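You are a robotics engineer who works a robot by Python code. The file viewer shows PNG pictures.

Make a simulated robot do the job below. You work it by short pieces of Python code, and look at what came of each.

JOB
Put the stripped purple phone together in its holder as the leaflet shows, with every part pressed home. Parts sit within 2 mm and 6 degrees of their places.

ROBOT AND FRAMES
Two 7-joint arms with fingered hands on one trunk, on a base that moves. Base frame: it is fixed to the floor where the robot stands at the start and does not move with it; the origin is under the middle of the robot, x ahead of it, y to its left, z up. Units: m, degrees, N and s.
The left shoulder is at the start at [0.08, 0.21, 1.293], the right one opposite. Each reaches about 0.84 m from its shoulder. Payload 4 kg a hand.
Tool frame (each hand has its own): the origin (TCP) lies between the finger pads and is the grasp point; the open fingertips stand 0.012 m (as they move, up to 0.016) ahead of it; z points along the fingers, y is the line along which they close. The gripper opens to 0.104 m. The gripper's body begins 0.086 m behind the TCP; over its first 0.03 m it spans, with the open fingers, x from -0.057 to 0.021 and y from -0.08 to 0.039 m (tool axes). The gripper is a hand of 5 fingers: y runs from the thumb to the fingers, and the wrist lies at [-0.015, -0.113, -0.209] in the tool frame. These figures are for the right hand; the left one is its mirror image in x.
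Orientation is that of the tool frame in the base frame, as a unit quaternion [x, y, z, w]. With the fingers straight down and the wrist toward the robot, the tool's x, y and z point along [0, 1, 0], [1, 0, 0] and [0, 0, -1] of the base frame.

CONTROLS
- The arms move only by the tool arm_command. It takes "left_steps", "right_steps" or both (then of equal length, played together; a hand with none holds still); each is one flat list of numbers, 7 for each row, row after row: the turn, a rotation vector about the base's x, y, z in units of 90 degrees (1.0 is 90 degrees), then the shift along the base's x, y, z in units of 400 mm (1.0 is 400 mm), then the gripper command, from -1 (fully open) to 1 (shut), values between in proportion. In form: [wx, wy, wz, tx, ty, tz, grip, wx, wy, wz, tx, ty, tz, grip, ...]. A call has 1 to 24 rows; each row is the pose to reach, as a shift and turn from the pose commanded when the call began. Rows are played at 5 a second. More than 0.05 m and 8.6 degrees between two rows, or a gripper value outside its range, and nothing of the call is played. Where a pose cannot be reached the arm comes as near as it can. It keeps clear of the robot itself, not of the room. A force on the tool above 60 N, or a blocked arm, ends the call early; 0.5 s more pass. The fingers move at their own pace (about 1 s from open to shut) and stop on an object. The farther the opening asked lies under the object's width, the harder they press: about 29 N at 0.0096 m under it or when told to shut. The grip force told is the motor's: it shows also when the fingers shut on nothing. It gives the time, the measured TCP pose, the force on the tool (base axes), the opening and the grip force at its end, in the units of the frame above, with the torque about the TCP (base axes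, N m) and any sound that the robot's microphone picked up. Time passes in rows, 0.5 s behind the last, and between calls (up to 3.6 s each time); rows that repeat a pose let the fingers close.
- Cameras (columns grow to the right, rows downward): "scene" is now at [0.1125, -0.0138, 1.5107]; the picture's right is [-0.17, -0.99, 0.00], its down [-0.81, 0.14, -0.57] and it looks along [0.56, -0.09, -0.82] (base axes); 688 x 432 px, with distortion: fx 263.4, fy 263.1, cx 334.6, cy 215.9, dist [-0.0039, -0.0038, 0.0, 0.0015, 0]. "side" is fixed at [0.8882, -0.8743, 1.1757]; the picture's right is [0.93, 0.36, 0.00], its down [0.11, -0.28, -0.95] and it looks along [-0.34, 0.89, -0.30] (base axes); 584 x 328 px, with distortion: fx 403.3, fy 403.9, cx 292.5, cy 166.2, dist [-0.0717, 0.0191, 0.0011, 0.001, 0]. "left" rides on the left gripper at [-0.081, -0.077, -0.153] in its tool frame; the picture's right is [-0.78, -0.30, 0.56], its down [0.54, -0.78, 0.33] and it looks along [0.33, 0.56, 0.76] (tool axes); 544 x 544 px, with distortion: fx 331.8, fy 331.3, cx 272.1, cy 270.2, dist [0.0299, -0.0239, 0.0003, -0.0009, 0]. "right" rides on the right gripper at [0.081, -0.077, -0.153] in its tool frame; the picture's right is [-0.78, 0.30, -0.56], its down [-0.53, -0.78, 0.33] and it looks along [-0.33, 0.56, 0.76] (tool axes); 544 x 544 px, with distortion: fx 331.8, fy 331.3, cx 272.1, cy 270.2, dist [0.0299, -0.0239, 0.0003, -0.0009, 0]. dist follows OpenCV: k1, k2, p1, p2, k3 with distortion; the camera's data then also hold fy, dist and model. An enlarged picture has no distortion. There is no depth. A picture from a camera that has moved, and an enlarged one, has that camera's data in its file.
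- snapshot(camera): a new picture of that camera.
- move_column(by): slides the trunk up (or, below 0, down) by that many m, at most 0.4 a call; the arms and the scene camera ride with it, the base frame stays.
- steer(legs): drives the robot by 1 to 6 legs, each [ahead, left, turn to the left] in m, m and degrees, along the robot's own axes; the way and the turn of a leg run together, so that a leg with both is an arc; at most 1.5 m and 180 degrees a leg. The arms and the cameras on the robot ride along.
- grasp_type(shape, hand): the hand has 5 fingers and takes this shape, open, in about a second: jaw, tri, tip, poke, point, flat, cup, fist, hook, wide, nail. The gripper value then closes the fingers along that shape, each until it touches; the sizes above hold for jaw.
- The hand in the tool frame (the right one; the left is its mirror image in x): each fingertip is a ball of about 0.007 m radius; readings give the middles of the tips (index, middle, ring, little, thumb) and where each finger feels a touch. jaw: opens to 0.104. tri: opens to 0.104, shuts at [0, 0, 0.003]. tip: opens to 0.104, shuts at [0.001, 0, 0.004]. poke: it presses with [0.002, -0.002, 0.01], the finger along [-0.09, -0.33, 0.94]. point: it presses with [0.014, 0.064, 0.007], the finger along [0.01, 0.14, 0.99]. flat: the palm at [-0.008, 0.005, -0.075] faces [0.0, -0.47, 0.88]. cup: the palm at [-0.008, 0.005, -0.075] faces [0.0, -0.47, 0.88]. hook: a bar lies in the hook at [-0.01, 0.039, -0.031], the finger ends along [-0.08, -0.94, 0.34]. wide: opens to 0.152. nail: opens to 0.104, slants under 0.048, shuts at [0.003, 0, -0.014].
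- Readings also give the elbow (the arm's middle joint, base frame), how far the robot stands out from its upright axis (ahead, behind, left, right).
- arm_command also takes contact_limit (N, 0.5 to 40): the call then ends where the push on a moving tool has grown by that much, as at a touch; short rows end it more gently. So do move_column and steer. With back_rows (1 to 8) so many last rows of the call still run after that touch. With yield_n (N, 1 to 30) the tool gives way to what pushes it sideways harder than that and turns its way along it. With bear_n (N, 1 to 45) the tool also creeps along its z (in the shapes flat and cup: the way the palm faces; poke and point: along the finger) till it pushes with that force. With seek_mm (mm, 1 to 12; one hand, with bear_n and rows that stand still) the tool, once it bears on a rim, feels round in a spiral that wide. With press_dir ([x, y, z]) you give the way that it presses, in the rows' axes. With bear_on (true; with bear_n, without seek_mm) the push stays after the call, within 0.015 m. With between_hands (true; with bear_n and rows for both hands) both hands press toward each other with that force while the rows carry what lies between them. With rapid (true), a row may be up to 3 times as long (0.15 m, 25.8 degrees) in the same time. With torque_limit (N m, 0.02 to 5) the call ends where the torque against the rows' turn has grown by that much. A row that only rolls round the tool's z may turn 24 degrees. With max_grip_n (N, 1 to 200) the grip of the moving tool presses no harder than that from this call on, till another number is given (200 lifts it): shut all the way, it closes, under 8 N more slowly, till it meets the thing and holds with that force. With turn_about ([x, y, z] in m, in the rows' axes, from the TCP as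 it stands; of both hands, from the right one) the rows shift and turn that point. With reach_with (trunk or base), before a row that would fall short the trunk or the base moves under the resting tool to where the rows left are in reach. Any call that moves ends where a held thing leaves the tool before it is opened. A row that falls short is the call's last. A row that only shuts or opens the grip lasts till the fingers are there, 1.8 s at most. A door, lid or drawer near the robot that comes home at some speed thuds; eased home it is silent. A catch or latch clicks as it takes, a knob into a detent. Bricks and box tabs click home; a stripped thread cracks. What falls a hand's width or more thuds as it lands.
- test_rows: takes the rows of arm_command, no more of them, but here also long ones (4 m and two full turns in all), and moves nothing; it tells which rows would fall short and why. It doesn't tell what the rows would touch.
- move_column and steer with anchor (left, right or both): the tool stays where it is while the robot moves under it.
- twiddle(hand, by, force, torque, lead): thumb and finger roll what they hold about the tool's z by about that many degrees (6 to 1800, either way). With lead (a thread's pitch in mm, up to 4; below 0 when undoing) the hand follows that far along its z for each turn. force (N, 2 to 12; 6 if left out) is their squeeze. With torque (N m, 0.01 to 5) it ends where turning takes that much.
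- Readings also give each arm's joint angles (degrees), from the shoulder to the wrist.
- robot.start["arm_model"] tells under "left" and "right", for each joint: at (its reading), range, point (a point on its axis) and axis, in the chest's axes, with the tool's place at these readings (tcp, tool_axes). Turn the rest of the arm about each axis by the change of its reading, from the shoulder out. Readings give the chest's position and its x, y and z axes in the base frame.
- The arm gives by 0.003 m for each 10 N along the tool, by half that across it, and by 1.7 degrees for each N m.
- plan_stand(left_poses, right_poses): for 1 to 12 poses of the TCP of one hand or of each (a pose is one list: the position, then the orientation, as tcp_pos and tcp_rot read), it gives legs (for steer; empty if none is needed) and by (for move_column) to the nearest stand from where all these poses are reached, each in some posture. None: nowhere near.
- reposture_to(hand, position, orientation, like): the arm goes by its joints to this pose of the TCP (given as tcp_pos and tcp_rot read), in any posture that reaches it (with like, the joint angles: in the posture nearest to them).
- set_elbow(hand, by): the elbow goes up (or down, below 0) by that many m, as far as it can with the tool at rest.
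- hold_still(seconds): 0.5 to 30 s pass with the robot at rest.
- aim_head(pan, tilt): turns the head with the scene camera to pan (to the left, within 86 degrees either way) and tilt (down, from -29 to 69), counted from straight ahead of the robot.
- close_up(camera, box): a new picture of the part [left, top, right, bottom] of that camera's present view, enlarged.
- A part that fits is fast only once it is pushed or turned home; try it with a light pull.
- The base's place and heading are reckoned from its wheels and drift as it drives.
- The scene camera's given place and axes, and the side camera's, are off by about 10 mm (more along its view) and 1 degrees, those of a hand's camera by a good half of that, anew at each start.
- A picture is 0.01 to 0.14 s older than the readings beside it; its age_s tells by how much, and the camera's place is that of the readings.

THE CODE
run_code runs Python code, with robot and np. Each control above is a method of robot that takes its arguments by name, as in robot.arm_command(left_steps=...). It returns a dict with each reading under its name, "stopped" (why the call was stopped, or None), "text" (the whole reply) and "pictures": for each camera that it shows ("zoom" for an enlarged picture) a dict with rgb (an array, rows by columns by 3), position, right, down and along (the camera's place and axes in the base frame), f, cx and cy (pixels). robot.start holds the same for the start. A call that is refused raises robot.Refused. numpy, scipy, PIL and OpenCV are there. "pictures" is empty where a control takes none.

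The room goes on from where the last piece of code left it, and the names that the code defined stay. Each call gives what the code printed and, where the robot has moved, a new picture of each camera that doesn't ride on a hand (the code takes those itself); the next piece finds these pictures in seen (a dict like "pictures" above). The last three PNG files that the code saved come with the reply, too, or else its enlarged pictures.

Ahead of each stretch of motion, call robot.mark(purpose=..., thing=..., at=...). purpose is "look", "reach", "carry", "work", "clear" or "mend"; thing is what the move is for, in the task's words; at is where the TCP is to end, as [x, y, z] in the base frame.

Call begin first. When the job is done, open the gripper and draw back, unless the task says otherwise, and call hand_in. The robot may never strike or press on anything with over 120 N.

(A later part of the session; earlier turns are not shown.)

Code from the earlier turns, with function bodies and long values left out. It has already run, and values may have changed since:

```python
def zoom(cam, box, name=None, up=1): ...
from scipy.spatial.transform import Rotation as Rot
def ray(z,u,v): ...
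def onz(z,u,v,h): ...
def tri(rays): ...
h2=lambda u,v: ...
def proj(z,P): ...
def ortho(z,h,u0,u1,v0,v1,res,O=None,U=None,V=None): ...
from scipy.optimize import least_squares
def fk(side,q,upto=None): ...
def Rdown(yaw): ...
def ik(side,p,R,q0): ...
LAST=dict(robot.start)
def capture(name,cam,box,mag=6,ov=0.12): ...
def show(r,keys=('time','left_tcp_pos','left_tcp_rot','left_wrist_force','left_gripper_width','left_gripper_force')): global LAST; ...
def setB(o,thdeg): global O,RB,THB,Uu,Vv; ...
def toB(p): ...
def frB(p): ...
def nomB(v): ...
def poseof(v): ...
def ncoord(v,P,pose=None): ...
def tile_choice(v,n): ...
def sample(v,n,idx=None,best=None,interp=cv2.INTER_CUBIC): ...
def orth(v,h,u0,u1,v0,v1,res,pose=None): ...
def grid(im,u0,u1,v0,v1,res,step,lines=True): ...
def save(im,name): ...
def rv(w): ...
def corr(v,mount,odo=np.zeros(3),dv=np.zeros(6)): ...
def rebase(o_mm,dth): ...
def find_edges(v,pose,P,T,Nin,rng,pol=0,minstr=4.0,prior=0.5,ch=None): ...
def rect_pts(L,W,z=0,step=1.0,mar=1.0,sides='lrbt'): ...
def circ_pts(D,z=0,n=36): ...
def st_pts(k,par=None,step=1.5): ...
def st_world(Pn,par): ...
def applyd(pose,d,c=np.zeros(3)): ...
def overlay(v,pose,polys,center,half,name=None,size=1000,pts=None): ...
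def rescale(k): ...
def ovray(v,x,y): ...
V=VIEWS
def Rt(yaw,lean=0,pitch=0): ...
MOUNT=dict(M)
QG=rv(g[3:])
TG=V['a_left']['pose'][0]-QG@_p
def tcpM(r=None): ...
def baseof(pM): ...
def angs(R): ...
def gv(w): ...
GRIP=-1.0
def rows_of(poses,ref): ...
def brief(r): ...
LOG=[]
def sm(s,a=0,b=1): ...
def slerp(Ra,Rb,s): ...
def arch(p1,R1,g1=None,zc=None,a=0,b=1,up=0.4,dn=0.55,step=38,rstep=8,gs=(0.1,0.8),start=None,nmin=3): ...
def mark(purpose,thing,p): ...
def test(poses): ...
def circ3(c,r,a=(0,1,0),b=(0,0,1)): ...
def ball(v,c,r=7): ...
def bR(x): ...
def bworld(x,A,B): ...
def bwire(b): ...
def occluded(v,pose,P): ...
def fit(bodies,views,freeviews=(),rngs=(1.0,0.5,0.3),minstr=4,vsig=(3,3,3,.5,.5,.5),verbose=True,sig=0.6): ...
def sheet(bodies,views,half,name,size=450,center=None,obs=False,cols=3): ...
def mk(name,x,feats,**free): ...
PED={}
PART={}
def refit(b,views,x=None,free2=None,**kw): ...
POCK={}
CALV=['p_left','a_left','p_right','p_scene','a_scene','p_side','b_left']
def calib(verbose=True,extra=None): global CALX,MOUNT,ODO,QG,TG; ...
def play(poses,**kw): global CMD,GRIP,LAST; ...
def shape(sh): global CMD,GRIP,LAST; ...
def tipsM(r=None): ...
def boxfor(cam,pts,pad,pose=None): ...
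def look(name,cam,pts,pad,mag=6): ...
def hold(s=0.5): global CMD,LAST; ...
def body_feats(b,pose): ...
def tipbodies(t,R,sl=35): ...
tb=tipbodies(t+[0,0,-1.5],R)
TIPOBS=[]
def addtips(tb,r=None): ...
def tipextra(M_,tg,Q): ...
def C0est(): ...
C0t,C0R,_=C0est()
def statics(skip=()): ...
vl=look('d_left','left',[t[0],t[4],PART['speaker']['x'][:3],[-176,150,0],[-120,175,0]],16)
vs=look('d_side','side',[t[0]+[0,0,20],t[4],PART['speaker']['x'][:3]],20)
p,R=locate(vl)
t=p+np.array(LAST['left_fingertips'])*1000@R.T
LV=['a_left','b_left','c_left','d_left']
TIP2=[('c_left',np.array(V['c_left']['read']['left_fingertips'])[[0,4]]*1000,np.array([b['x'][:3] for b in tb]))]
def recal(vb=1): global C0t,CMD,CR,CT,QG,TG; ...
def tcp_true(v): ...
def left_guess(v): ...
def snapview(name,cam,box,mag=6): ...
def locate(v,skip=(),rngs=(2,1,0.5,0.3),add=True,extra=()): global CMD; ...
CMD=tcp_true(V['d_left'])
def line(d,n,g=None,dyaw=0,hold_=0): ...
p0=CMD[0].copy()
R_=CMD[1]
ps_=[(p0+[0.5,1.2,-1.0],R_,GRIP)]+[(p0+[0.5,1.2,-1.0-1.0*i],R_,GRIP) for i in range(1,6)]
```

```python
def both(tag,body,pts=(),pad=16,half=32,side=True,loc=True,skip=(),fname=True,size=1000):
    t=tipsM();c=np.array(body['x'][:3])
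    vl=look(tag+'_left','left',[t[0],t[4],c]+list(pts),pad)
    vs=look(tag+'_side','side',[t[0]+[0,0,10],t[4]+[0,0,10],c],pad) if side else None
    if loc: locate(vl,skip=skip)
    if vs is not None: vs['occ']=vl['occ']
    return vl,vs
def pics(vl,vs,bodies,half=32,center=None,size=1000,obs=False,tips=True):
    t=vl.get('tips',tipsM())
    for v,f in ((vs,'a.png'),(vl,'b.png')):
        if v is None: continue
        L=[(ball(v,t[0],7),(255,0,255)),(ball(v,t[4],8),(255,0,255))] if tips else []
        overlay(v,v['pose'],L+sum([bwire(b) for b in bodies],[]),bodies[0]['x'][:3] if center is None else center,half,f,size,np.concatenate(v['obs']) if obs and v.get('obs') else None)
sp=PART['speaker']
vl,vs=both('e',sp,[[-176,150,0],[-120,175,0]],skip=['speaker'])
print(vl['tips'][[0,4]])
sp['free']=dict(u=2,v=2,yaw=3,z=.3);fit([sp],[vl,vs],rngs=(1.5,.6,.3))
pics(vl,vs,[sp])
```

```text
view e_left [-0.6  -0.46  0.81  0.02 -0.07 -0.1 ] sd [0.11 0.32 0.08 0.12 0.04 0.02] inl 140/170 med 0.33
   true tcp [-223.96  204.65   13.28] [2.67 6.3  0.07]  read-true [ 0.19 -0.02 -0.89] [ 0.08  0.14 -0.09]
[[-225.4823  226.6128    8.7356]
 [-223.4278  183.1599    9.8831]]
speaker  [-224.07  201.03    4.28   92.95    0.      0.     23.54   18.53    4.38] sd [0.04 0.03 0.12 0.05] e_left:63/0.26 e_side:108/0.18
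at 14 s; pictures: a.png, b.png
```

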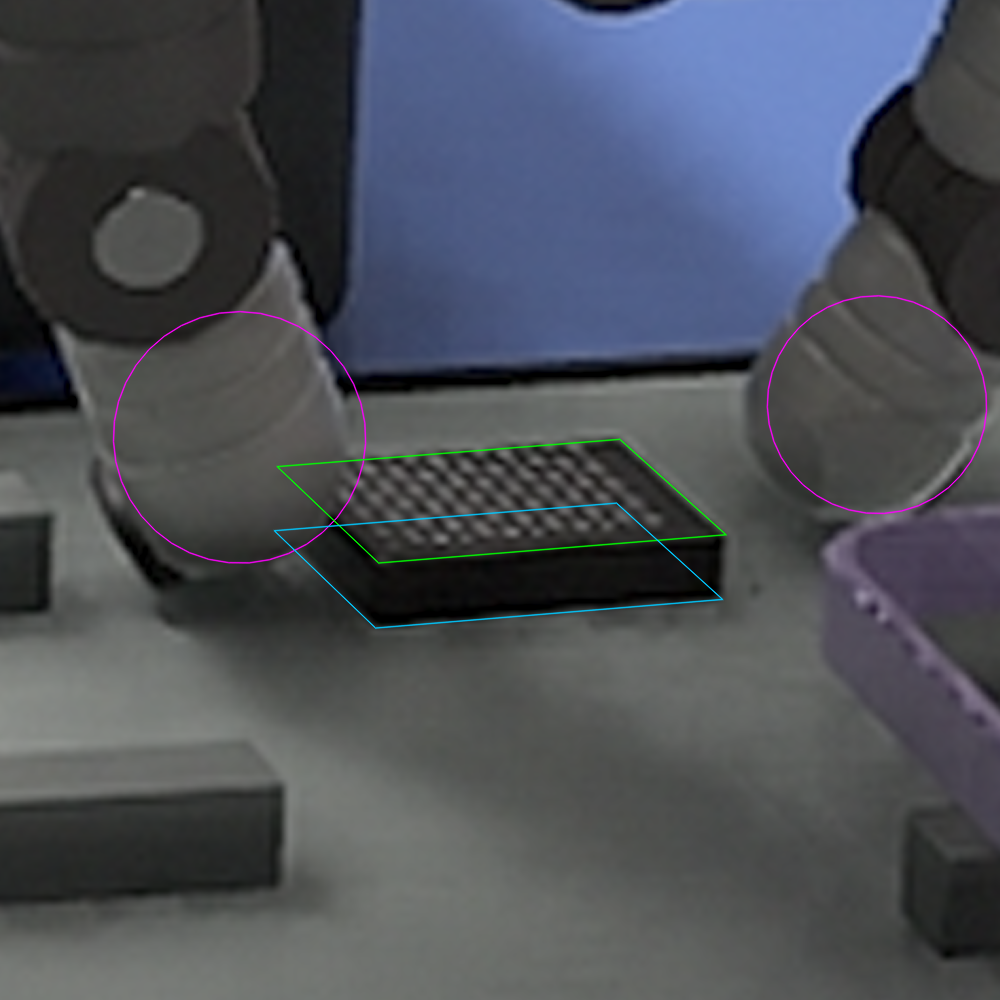

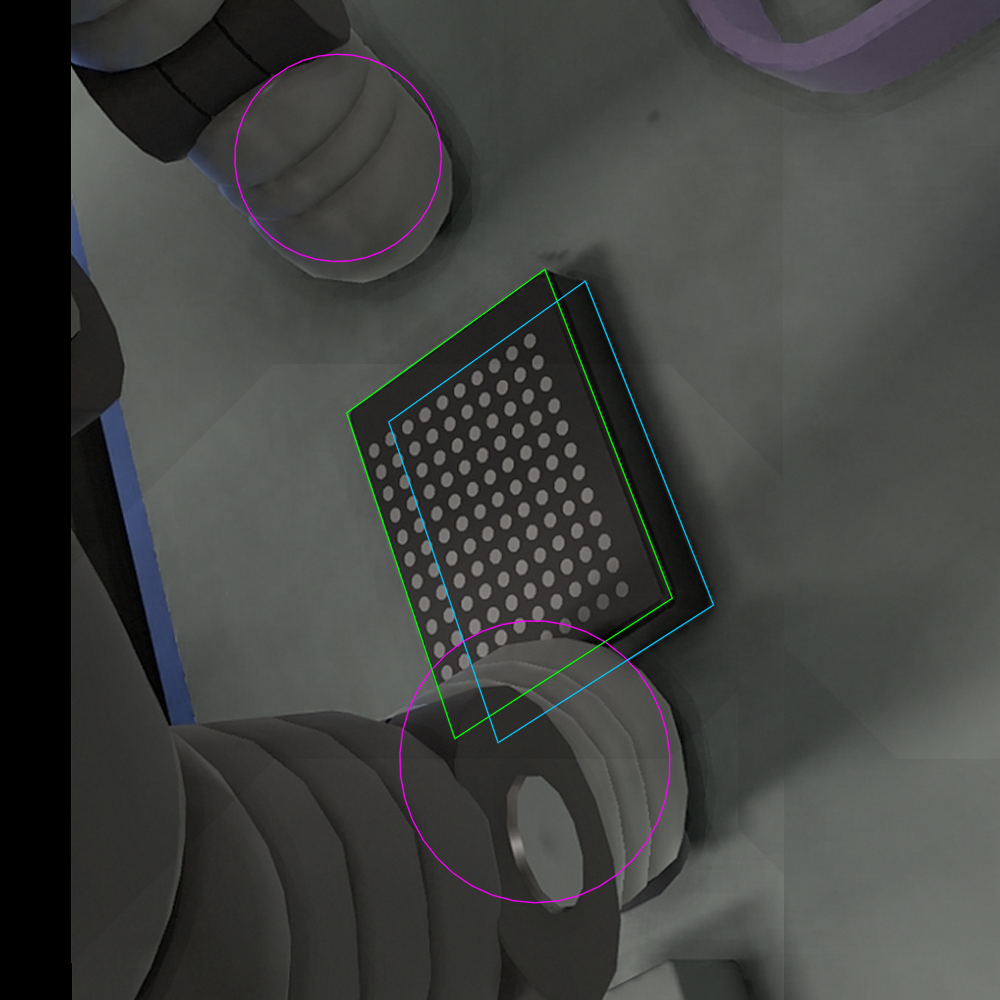

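```python
def fittips(vl,vs,sl=35,add=True):
    p,R=tcp_true(vl);ft=np.array(vl['read']['left_fingertips'])[[0,4]]*1000;t=p+np.array(vl['read']['left_fingertips'])*1000@R.T
    o=vl['occ'];vl['occ']=[];vs['occ']=[]
    tb=tipbodies(t,R,sl);fit(tb,[vl,vs],rngs=(2,1.2,0.7,0.5),minstr=1.5,sig=3,verbose=False)
    vl['occ']=o;vs['occ']=o
    ms=np.array([b['x'][:3] for b in tb]);print('tips in tool',np.round((ms-p)@R,2).tolist(),'read',ft.tolist())
    if add: TIP2.append((vl['name'],ft,ms))
    return ms
for n in 'cde': fittips(V[n+'_left'],V[n+'_side'],add=(n=='d'))
recal();CMD=tcp_true(V['e_left'])
mark('work','loudspeaker',CMD[0])
r=play([(CMD[0],CMD[1],1.0)],max_grip_n=5)
```

```text
tips in tool [[-0.04, 23.23, 4.71], [-0.22, -24.13, 3.55]] read [[-0.3, 23.3, 5.0], [0.0, -24.2, 3.3]]
tips in tool [[-0.33, 20.12, 4.67], [0.08, -22.44, 3.68]] read [[0.0, 22.0, 4.6], [0.1, -21.5, 3.4]]
tips in tool [[-0.12, 20.37, 4.91], [-0.49, -22.66, 3.29]] read [[0.0, 22.0, 4.6], [0.1, -21.5, 3.4]]
ct [ -80.72  -75.65 -150.3     0.23    0.18    0.4 ] [0.23 0.24 0.18 0.06 0.06 0.09] TG [-0.28  0.6   0.9   0.01  0.04  0.08] [0.39 0.4  0.32 0.05 0.04 0.09]
   b_left     [-0.52  0.27 -0.08  1.11 -0.46  0.   -0.14  0.04 -0.05 -0.01  0.06  0.07]
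   c_left     [ 0.09  1.17  0.43 -0.25 -0.24 -0.31  0.12 -0.16 -0.04 -0.06  0.08  0.06]
   d_left     [ 0.09 -0.46 -0.18 -0.86 -0.15  0.01  0.01 -0.    0.07 -0.02  0.04  0.04]
   e_left     [ 0.13 -0.04 -0.72  0.3   0.4  -0.4  -0.09  0.12  0.07  0.03  0.02  0.09]
t=14.7 stop: None | tcp [-223.77  203.47   14.26] ang [2.76 6.39 0.14] F [-0.3  0.1  1.3] w 17.5 gf 4.9 idx [-1.2 10.6  3. ] th [ -0.6 -11.5   2.3]
   > left_mean force: [0.06, -0.02, 0.64]
   > left_touch: [[0.0019, 0.011, 0.0102], -, -, -, [0.0031, -0.013, 0.0098]]
   > left joints allow a turn about the tool's z of: [90.0, -110.0]
    err [ 0.07 -0.49  1.08] [0.07 0.08 0.06]
at 15 s; pictures: scene, side
```

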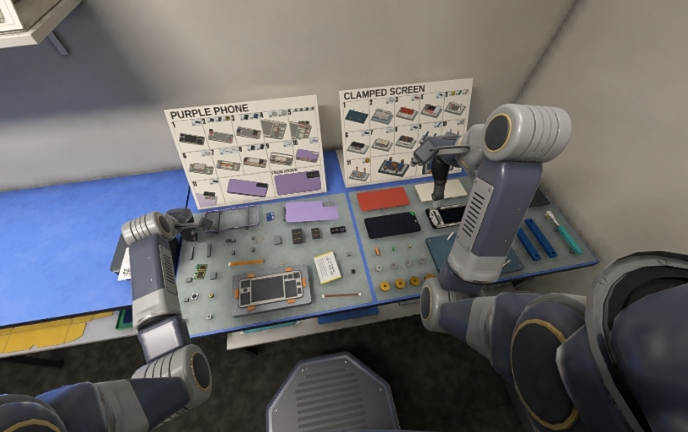

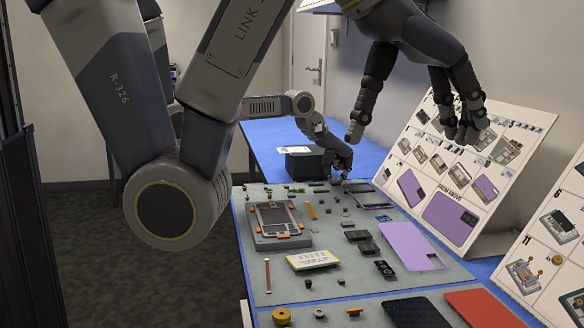

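```python
vl,vs=both('f',sp,[[-176,150,0],[-120,175,0]],skip=['speaker'])
print(vl['tips'][[0,4]])
sp['free']=dict(u=2,v=2,yaw=3,z=.3);fit([sp],[vl,vs],rngs=(2.5,1.5,.6,.3))
pics(vl,vs,[sp])
```

```text
view f_left [-0.47  0.04  0.8   0.   -0.06 -0.04] sd [0.12 0.32 0.08 0.12 0.04 0.02] inl 146/168 med 0.42
   true tcp [-223.92  204.37   14.53] [2.72 6.38 0.16]  read-true [ 0.15 -0.9  -0.28] [ 0.04  0.01 -0.01]
[[-223.5665  215.0102   11.4467]
 [-223.0412  192.9084   12.1485]]
speaker  [-224.08  203.53    4.27   92.14    0.      0.     23.54   18.53    4.38] sd [0.05 0.04 0.2  0.06] f_left:23/0.17 f_side:78/0.12
at 15 s; pictures: a.png, b.png
```

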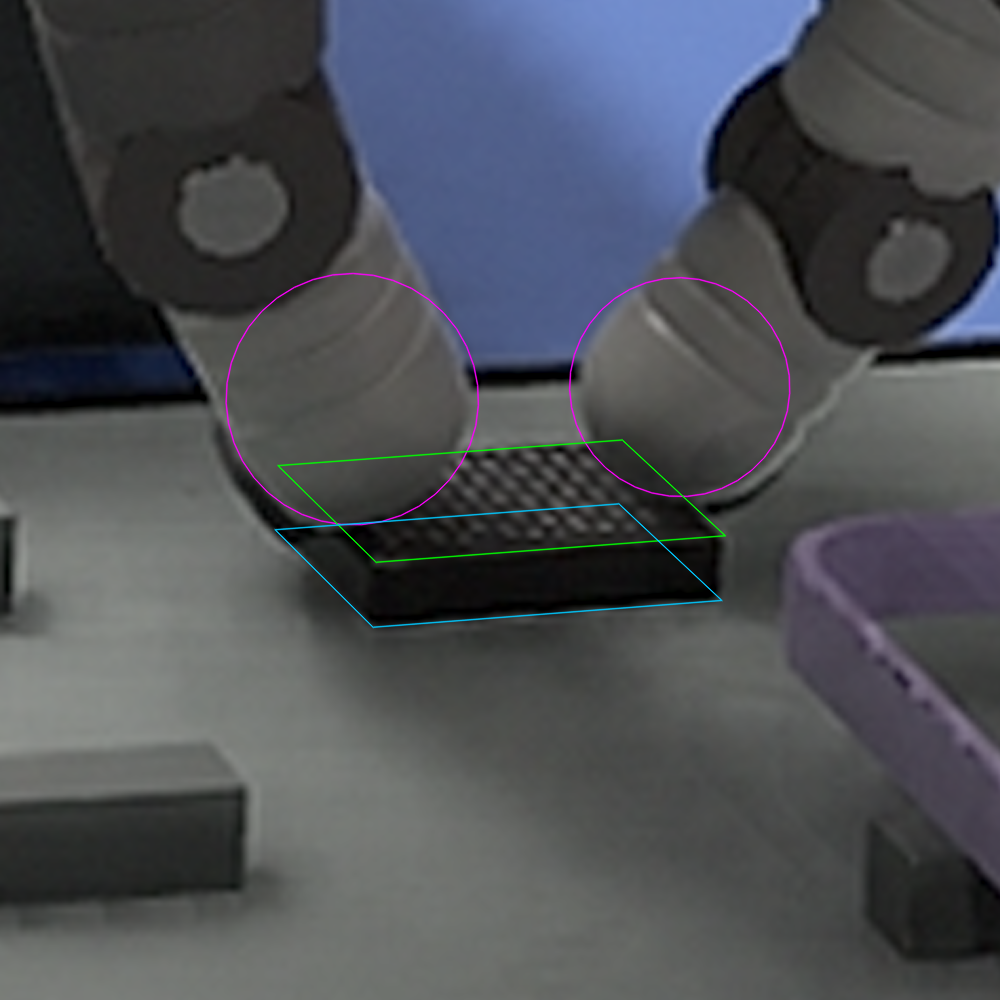

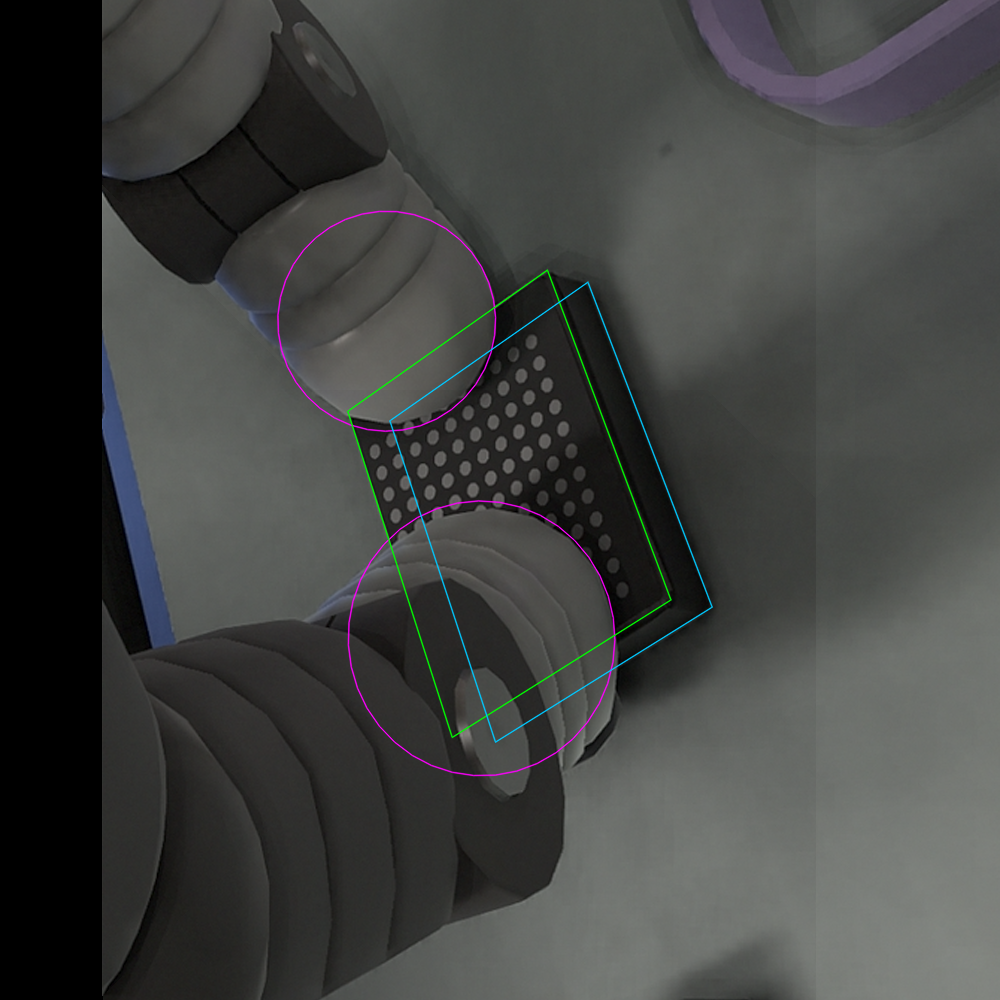

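```python
mark('carry','loudspeaker',CMD[0]+[0,0,4.5])
r=play(line([0,0,4.5],3))
sp['x'][2]+=3
vl,vs=both('g',sp,[[-176,150,0],[-120,175,0]],skip=['speaker'])
sp['free']=dict(u=2,v=2,yaw=3,z=3,rx=3,ry=3);fit([sp],[vl,vs],rngs=(3.5,2.5,1.5,.6,.3))
pics(vl,vs,[sp],half=25,tips=False)
```

```text
t=16.1 stop: stopped in row 3 (left hand): the held thing left the tool; the commanded pose is now the measured one | tcp [-223.4   207.07   18.56] ang [2.75 6.34 0.04] F [-0.8 -0.7  0.5] w 0.4 gf 2.9 idx [-0.5  6.5  4.9] th [-0.6 -7.3  2.6]
   > left joints allow a turn about the tool's z of: [90.0, -110.0]
   > stopped in row 3 (left hand): the held thing left the tool; the commanded pose is now the measured one
    err [ 0.52  2.7  -0.48] [-0.11 -0.05  0.04]
view g_left [-0.97 -0.4   0.37 -0.05  0.02 -0.02] sd [0.12 0.33 0.08 0.12 0.04 0.02] inl 144/169 med 0.35
   true tcp [-223.67  205.59   18.02] [ 2.7   6.36 -0.05]  read-true [0.27 1.48 0.53] [ 0.05 -0.02  0.09]
speaker  [-226.53  203.31    4.27   94.57    6.56    0.03   23.54   18.53    4.38] sd [0.06 0.03 0.19 0.09 0.49 0.28] g_left:33/0.11 g_side:73/0.23
at 16 s; pictures: scene, side, a.png, b.png
```

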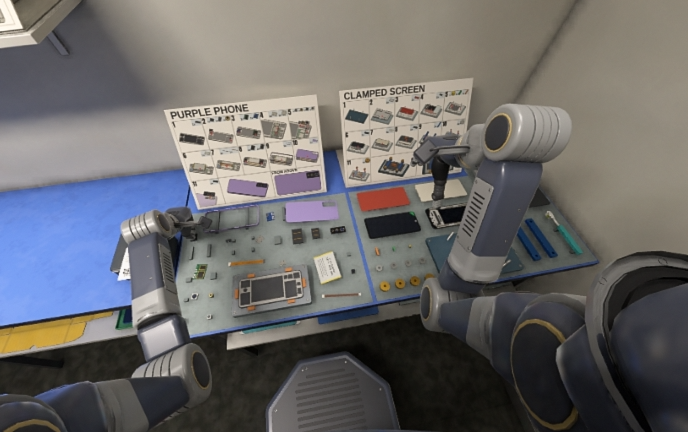

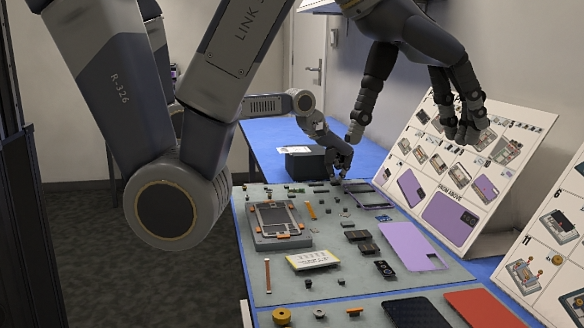

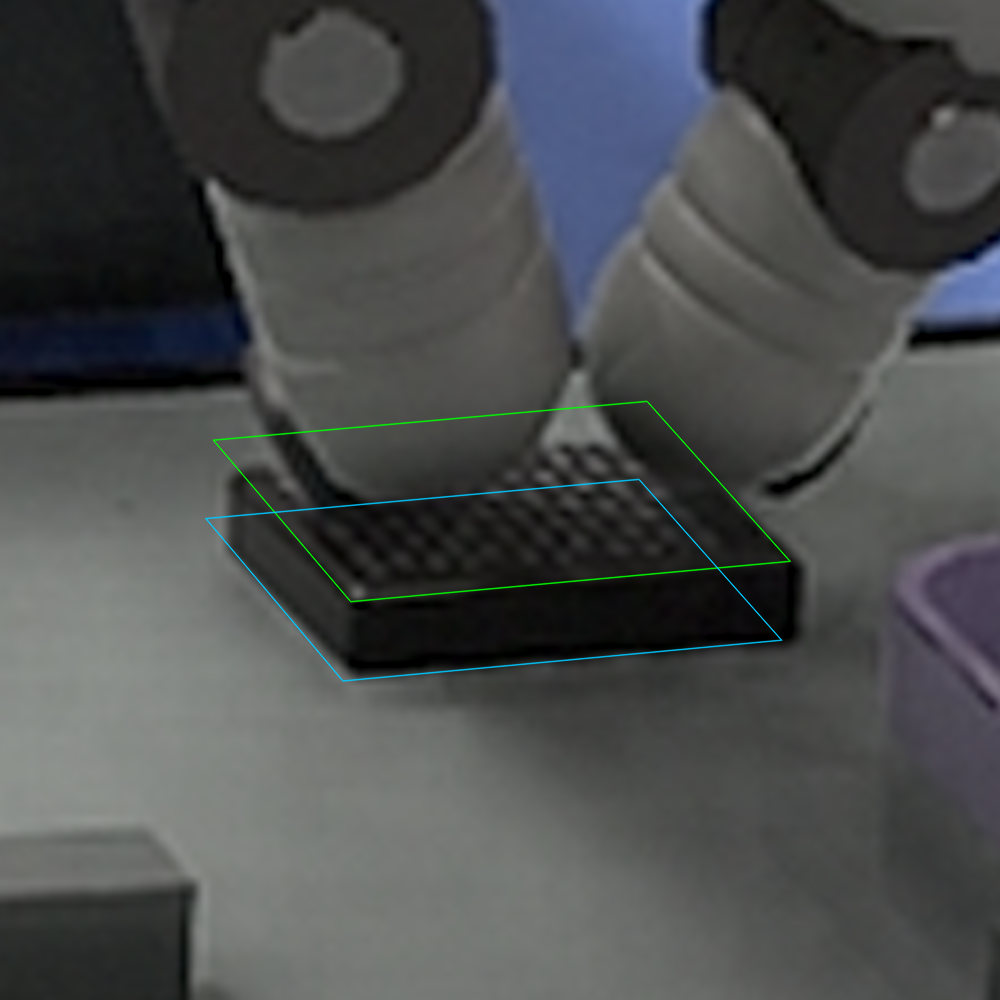

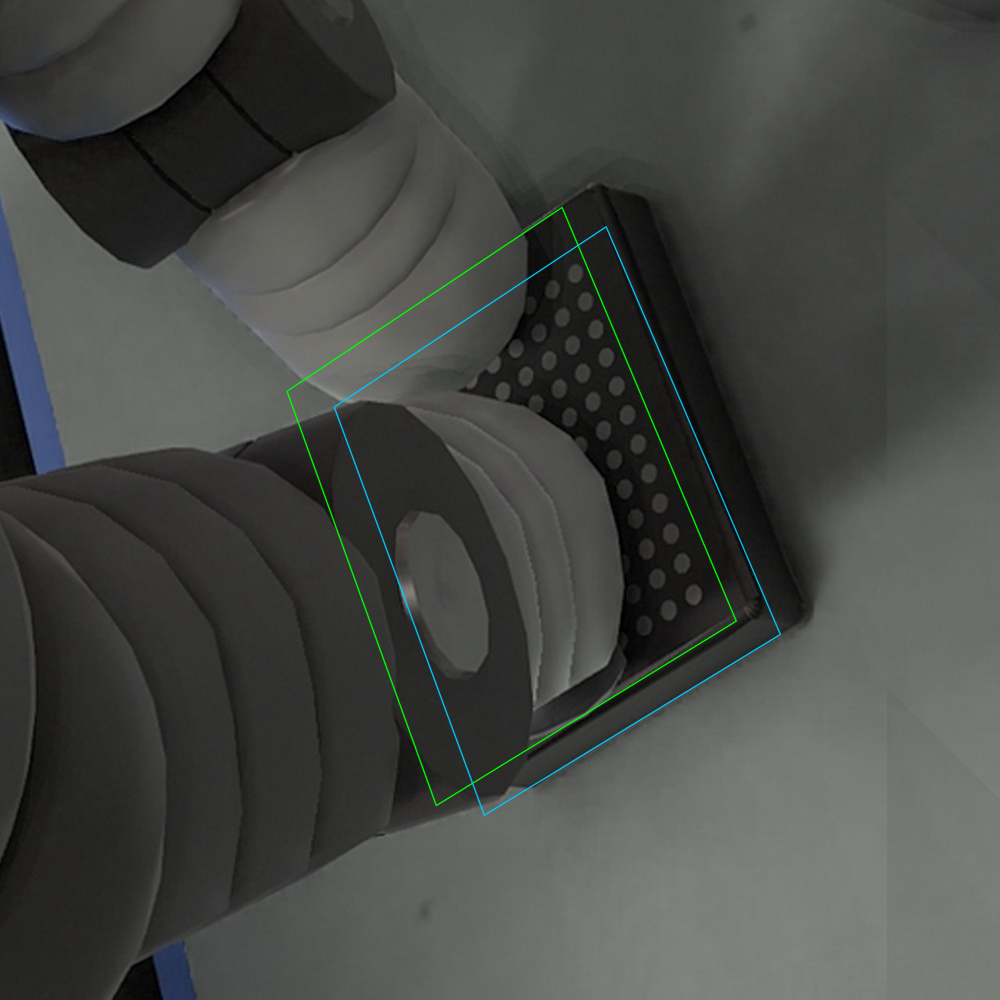

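```python
sp['x'][:6]=[-224.08,203.5,4.25,92.1,0,0]
p0,R_=CMD
mark('mend','loudspeaker',p0+[17,-1,-3])
ps_=[(p0+[0,-1,-1.5],R_,1.0)]*3+[(p0+[17*e,-1,-1.5],R_,1.0) for e in sm(np.arange(1,8)/7)]
r=play(ps_,bear_n=2.5)
sp['x'][0]+=17
vl,vs=both('h',sp,[[-176,150,0],[-120,175,0]],skip=['speaker'])
pics(vl,vs,[sp],half=35,tips=False)
```

```text
t=18.5 stop: None | tcp [-206.24  204.13   15.85] ang [2.86 6.5  0.1 ] F [1.4 0.1 2.4] w 0.4 gf 5.0 idx [-2.2  4.9  3.7] th [-0.3 -6.3  2.7]
   > left joints allow a turn about the tool's z of: [90.0, -110.0]
    err [ 0.43 -0.47 -0.68] [0.14 0.15 0.14]
view h_left [-0.71 -0.51  0.45 -0.04 -0.   -0.06] sd [0.11 0.28 0.09 0.1  0.04 0.02] inl 173/181 med 0.42
   true tcp [-206.57  204.35   15.6 ] [2.72 6.46 0.02]  read-true [ 0.33 -0.22  0.25] [0.13 0.03 0.08]
at 23 s; pictures: scene, side, a.png, b.png
```

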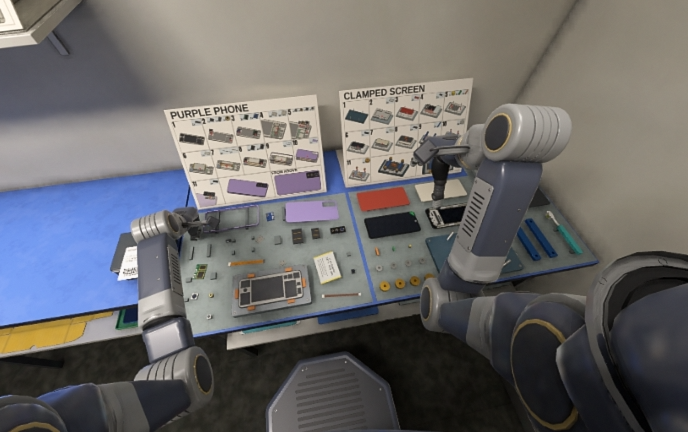

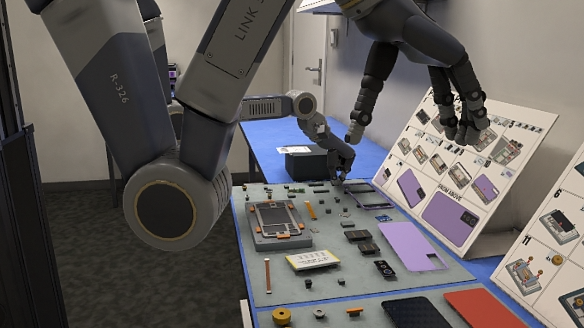

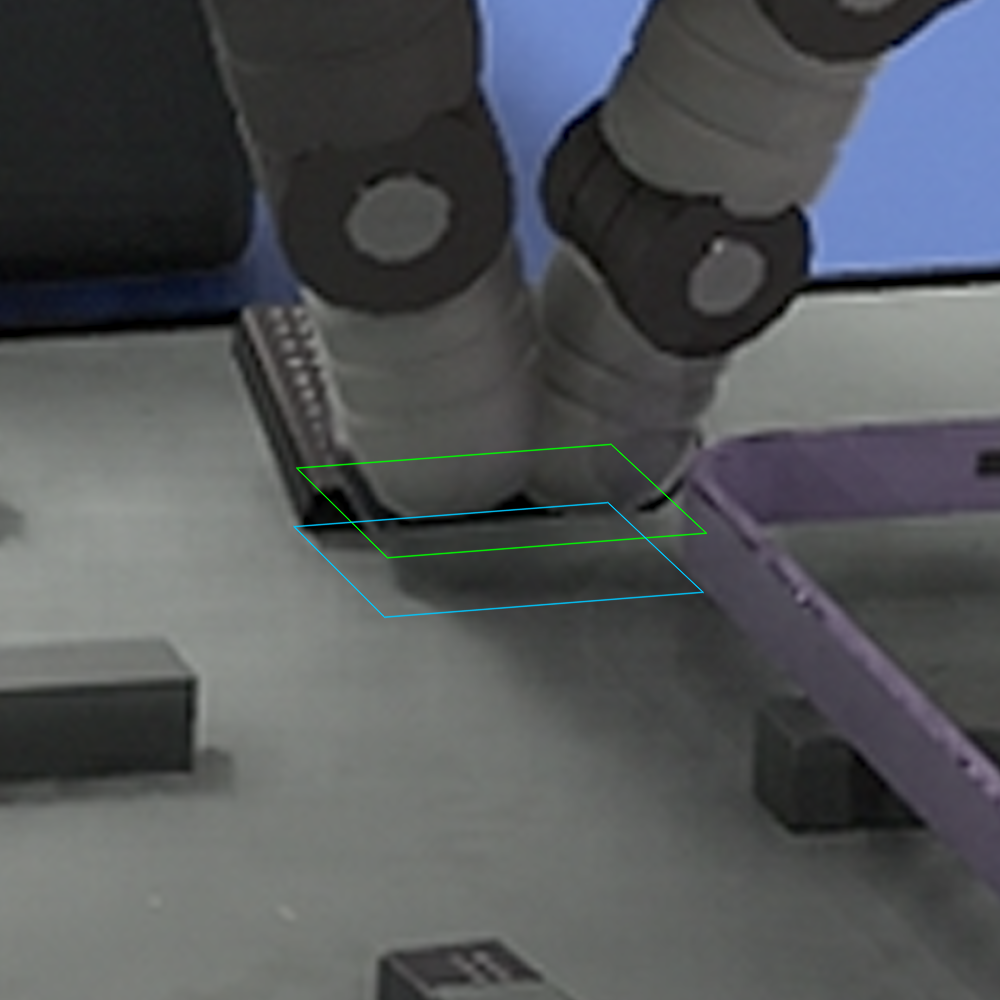

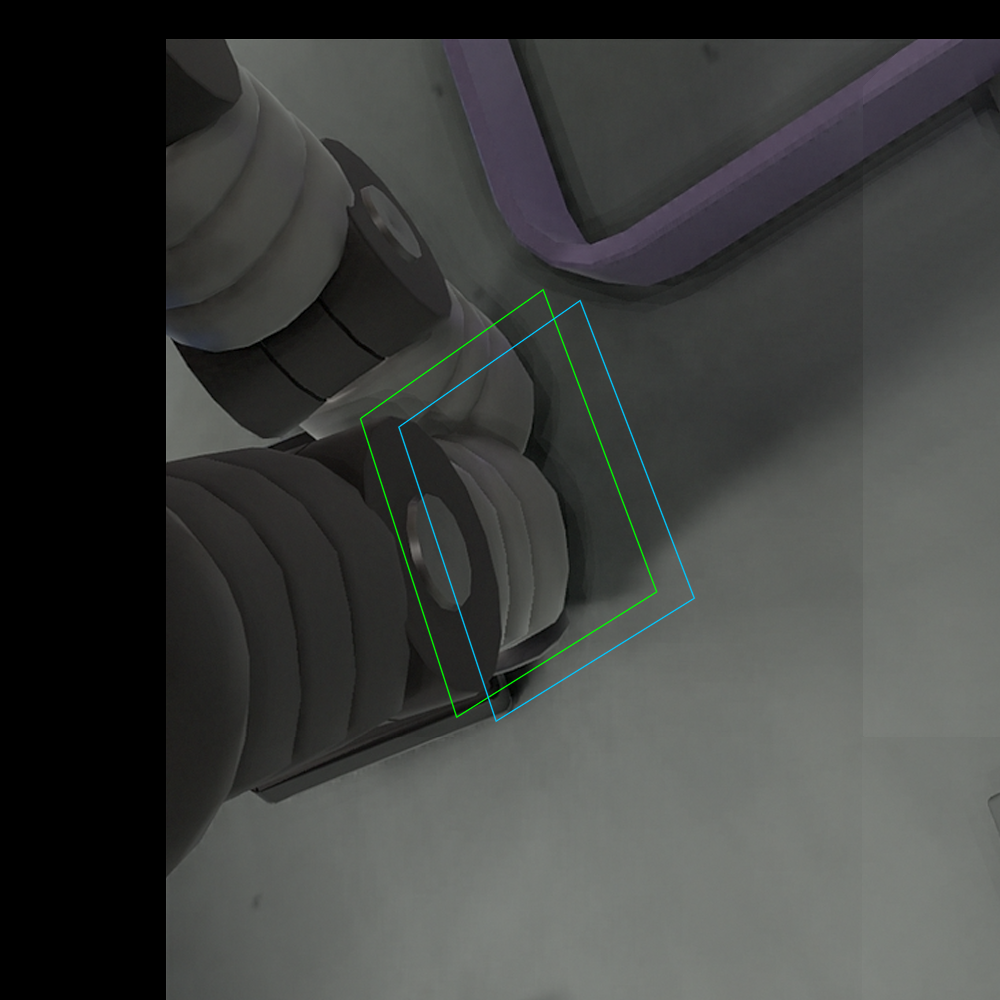

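```python
p0,R_=CMD
mark('mend','loudspeaker',p0+[-6,0,22])
r=play([(p0+d,R_,1.0) for d in np.array([[-1,0,1.2],[-2,0,2.6],[-3,0,4.5],[-4,0,9],[-5,0,16],[-6,0,22]])])
sp['x'][:6]=[-220,203.5,4.25,92.1,0,0]
vl,vs=both('i',sp,[[-176,150,0],[-120,175,0]],skip=['speaker'],pad=20)
pics(vl,vs,[sp],half=35,tips=False)
```

```text
t=25.2 stop: None | tcp [-213.74  204.58   37.25] ang [2.66 6.39 0.14] F [-0.6  1.  -0.1] w 0.4 gf 4.7 idx [-1.2  5.2  4.6] th [-0.6 -5.7  4.3]
   > left joints allow a turn about the tool's z of: [100.0, -120.0]
    err [-1.17  0.24 -0.35] [ 0.12 -0.07 -0.08]
view i_left [-0.13 -0.41  0.36 -0.06  0.06  0.03] sd [0.15 0.31 0.1  0.1  0.05 0.02] inl 182/196 med 0.44
   true tcp [-213.15  203.43   37.07] [2.73 6.4  0.01]  read-true [-0.59  1.15  0.18] [-0.08 -0.01  0.13]
at 32 s; pictures: scene, side, a.png, b.png
```

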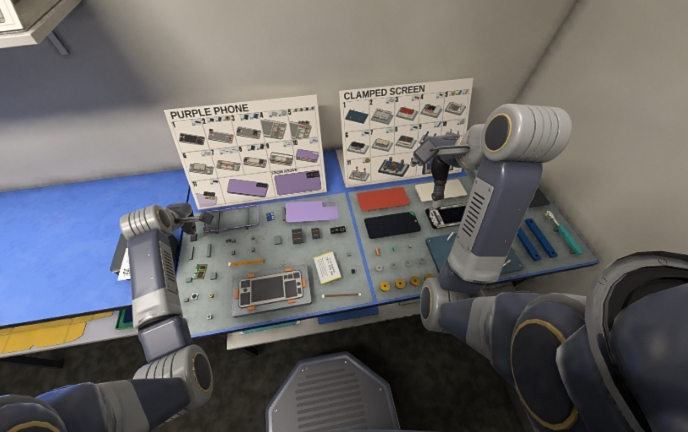

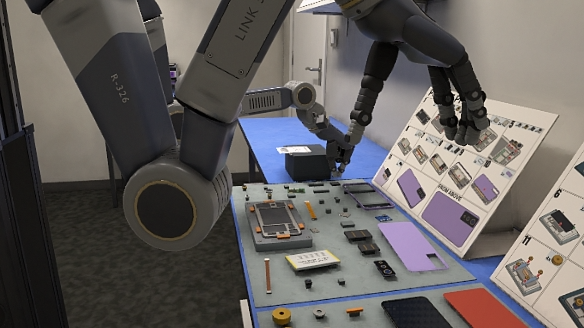

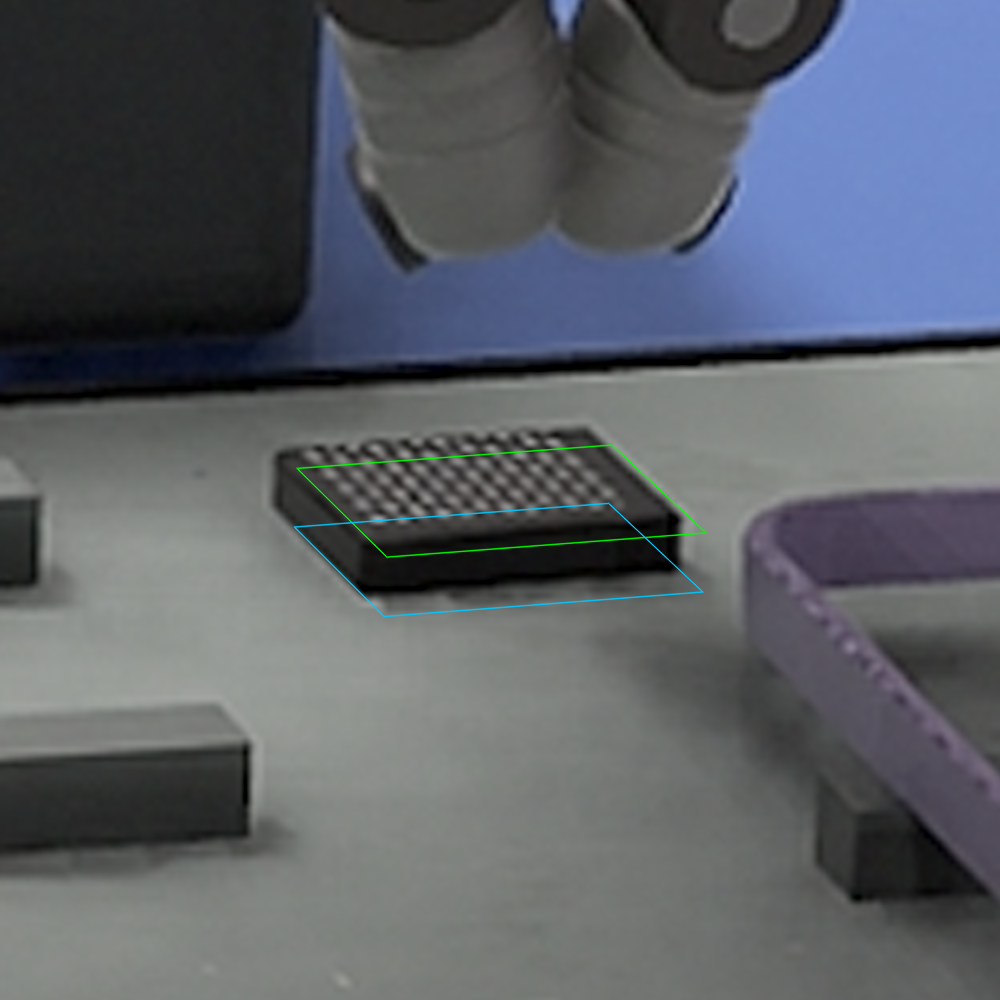

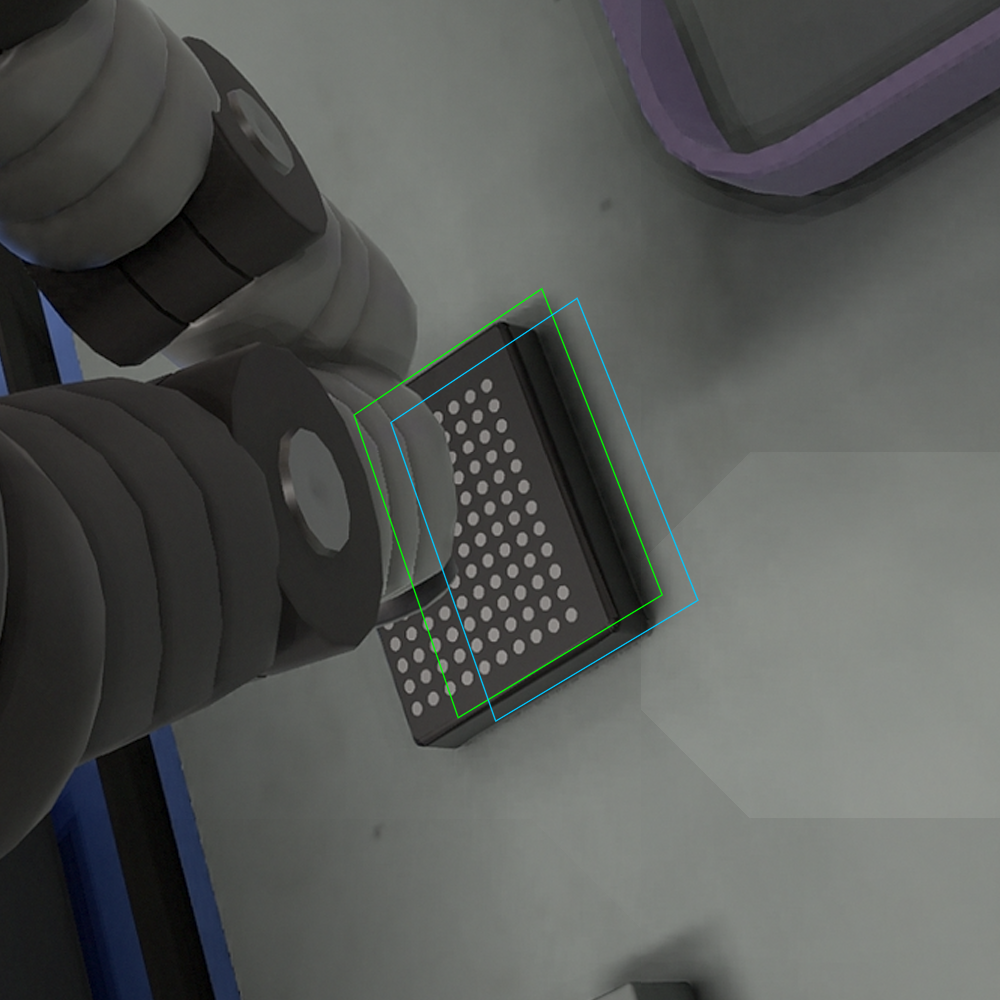

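```python
sp['x'][:6]=[-224.3,203.3,4.25,92.1,0,0]
sp['free']=dict(u=2,v=2,yaw=3,z=.1);fit([sp],[vl,vs],rngs=(1.5,.6,.3))
PP=np.array([-1.2,0,-6.3])
def tcp_for(P,R,pp=None): return np.array(P,float)-R@(PP if pp is None else pp)
R1=Rt(18,12);c=np.array(sp['x'][:3]);tgt=tcp_for([c[0]+2,c[1],10.5],R1);print(tgt)
mark('mend','loudspeaker',tgt)
keep=CMD
shape('nail');CMD=keep
a1=arch(tgt+[3,0,22],R1,gv(34),nmin=6,gs=(0,0.85))
a2=arch(tgt,R1,gv(34),start=(a1[-1][0],R1),nmin=5);a2=[(p,R,gv(34)) for p,R,g_ in a2]
r=play(a1+a2,contact_limit=4)
vl,vs=both('j',sp,[[-176,150,0],[-120,175,0],[-225,160,0]],skip=['speaker'],pad=22)
print(vl['tips'])
pics(vl,vs,[sp,PED['pA']],half=45)
```

```text
speaker  [-224.26  203.22    4.1    92.04    0.      0.     23.54   18.53    4.38] sd [0.03 0.02 0.09 0.04] i_left:73/0.12 i_side:126/0.20
[-224.622   202.4477    4.5872]
t=34.0 stop: None | tcp [-213.66  204.53   37.15] ang [2.66 6.39 0.14] F [ 0.   0.2 -0.7] w 95.6 gf 0.0 idx [-0.7 52.1  5.2] th [  0.7 -57.5   1.8]
t=37.2 stop: None | tcp [-225.25  203.61    5.56] ang [18.14 12.12 -0.15] F [-0.2 -0.7 -0.1] w 34.9 gf 0.0 idx [ -2.   23.2 -14.6] th [ -2.4 -25.3 -15. ]
   > left joints allow a turn about the tool's z of: [100.0, -90.0]
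    err [-0.62  1.16  0.97] [-0.17  0.07  0.17]
view j_left [ 0.53 -0.14  0.21  0.04 -0.16 -0.06] sd [0.08 0.2  0.08 0.08 0.04 0.03] inl 148/181 med 0.35
   true tcp [-223.46  203.48    4.79] [18.06 12.   -0.15]  read-true [-1.78  0.13  0.77] [0.08 0.12 0.01]
[[-225.9315  227.1164   18.594 ]
 [-220.6246  200.4361   53.9083]
 [-233.6921  192.9315   63.3915]
 [-241.7252  188.5461   73.4878]
 [-210.4196  181.1625   19.0268]]
at 37 s; pictures: scene, side, a.png, b.png
```

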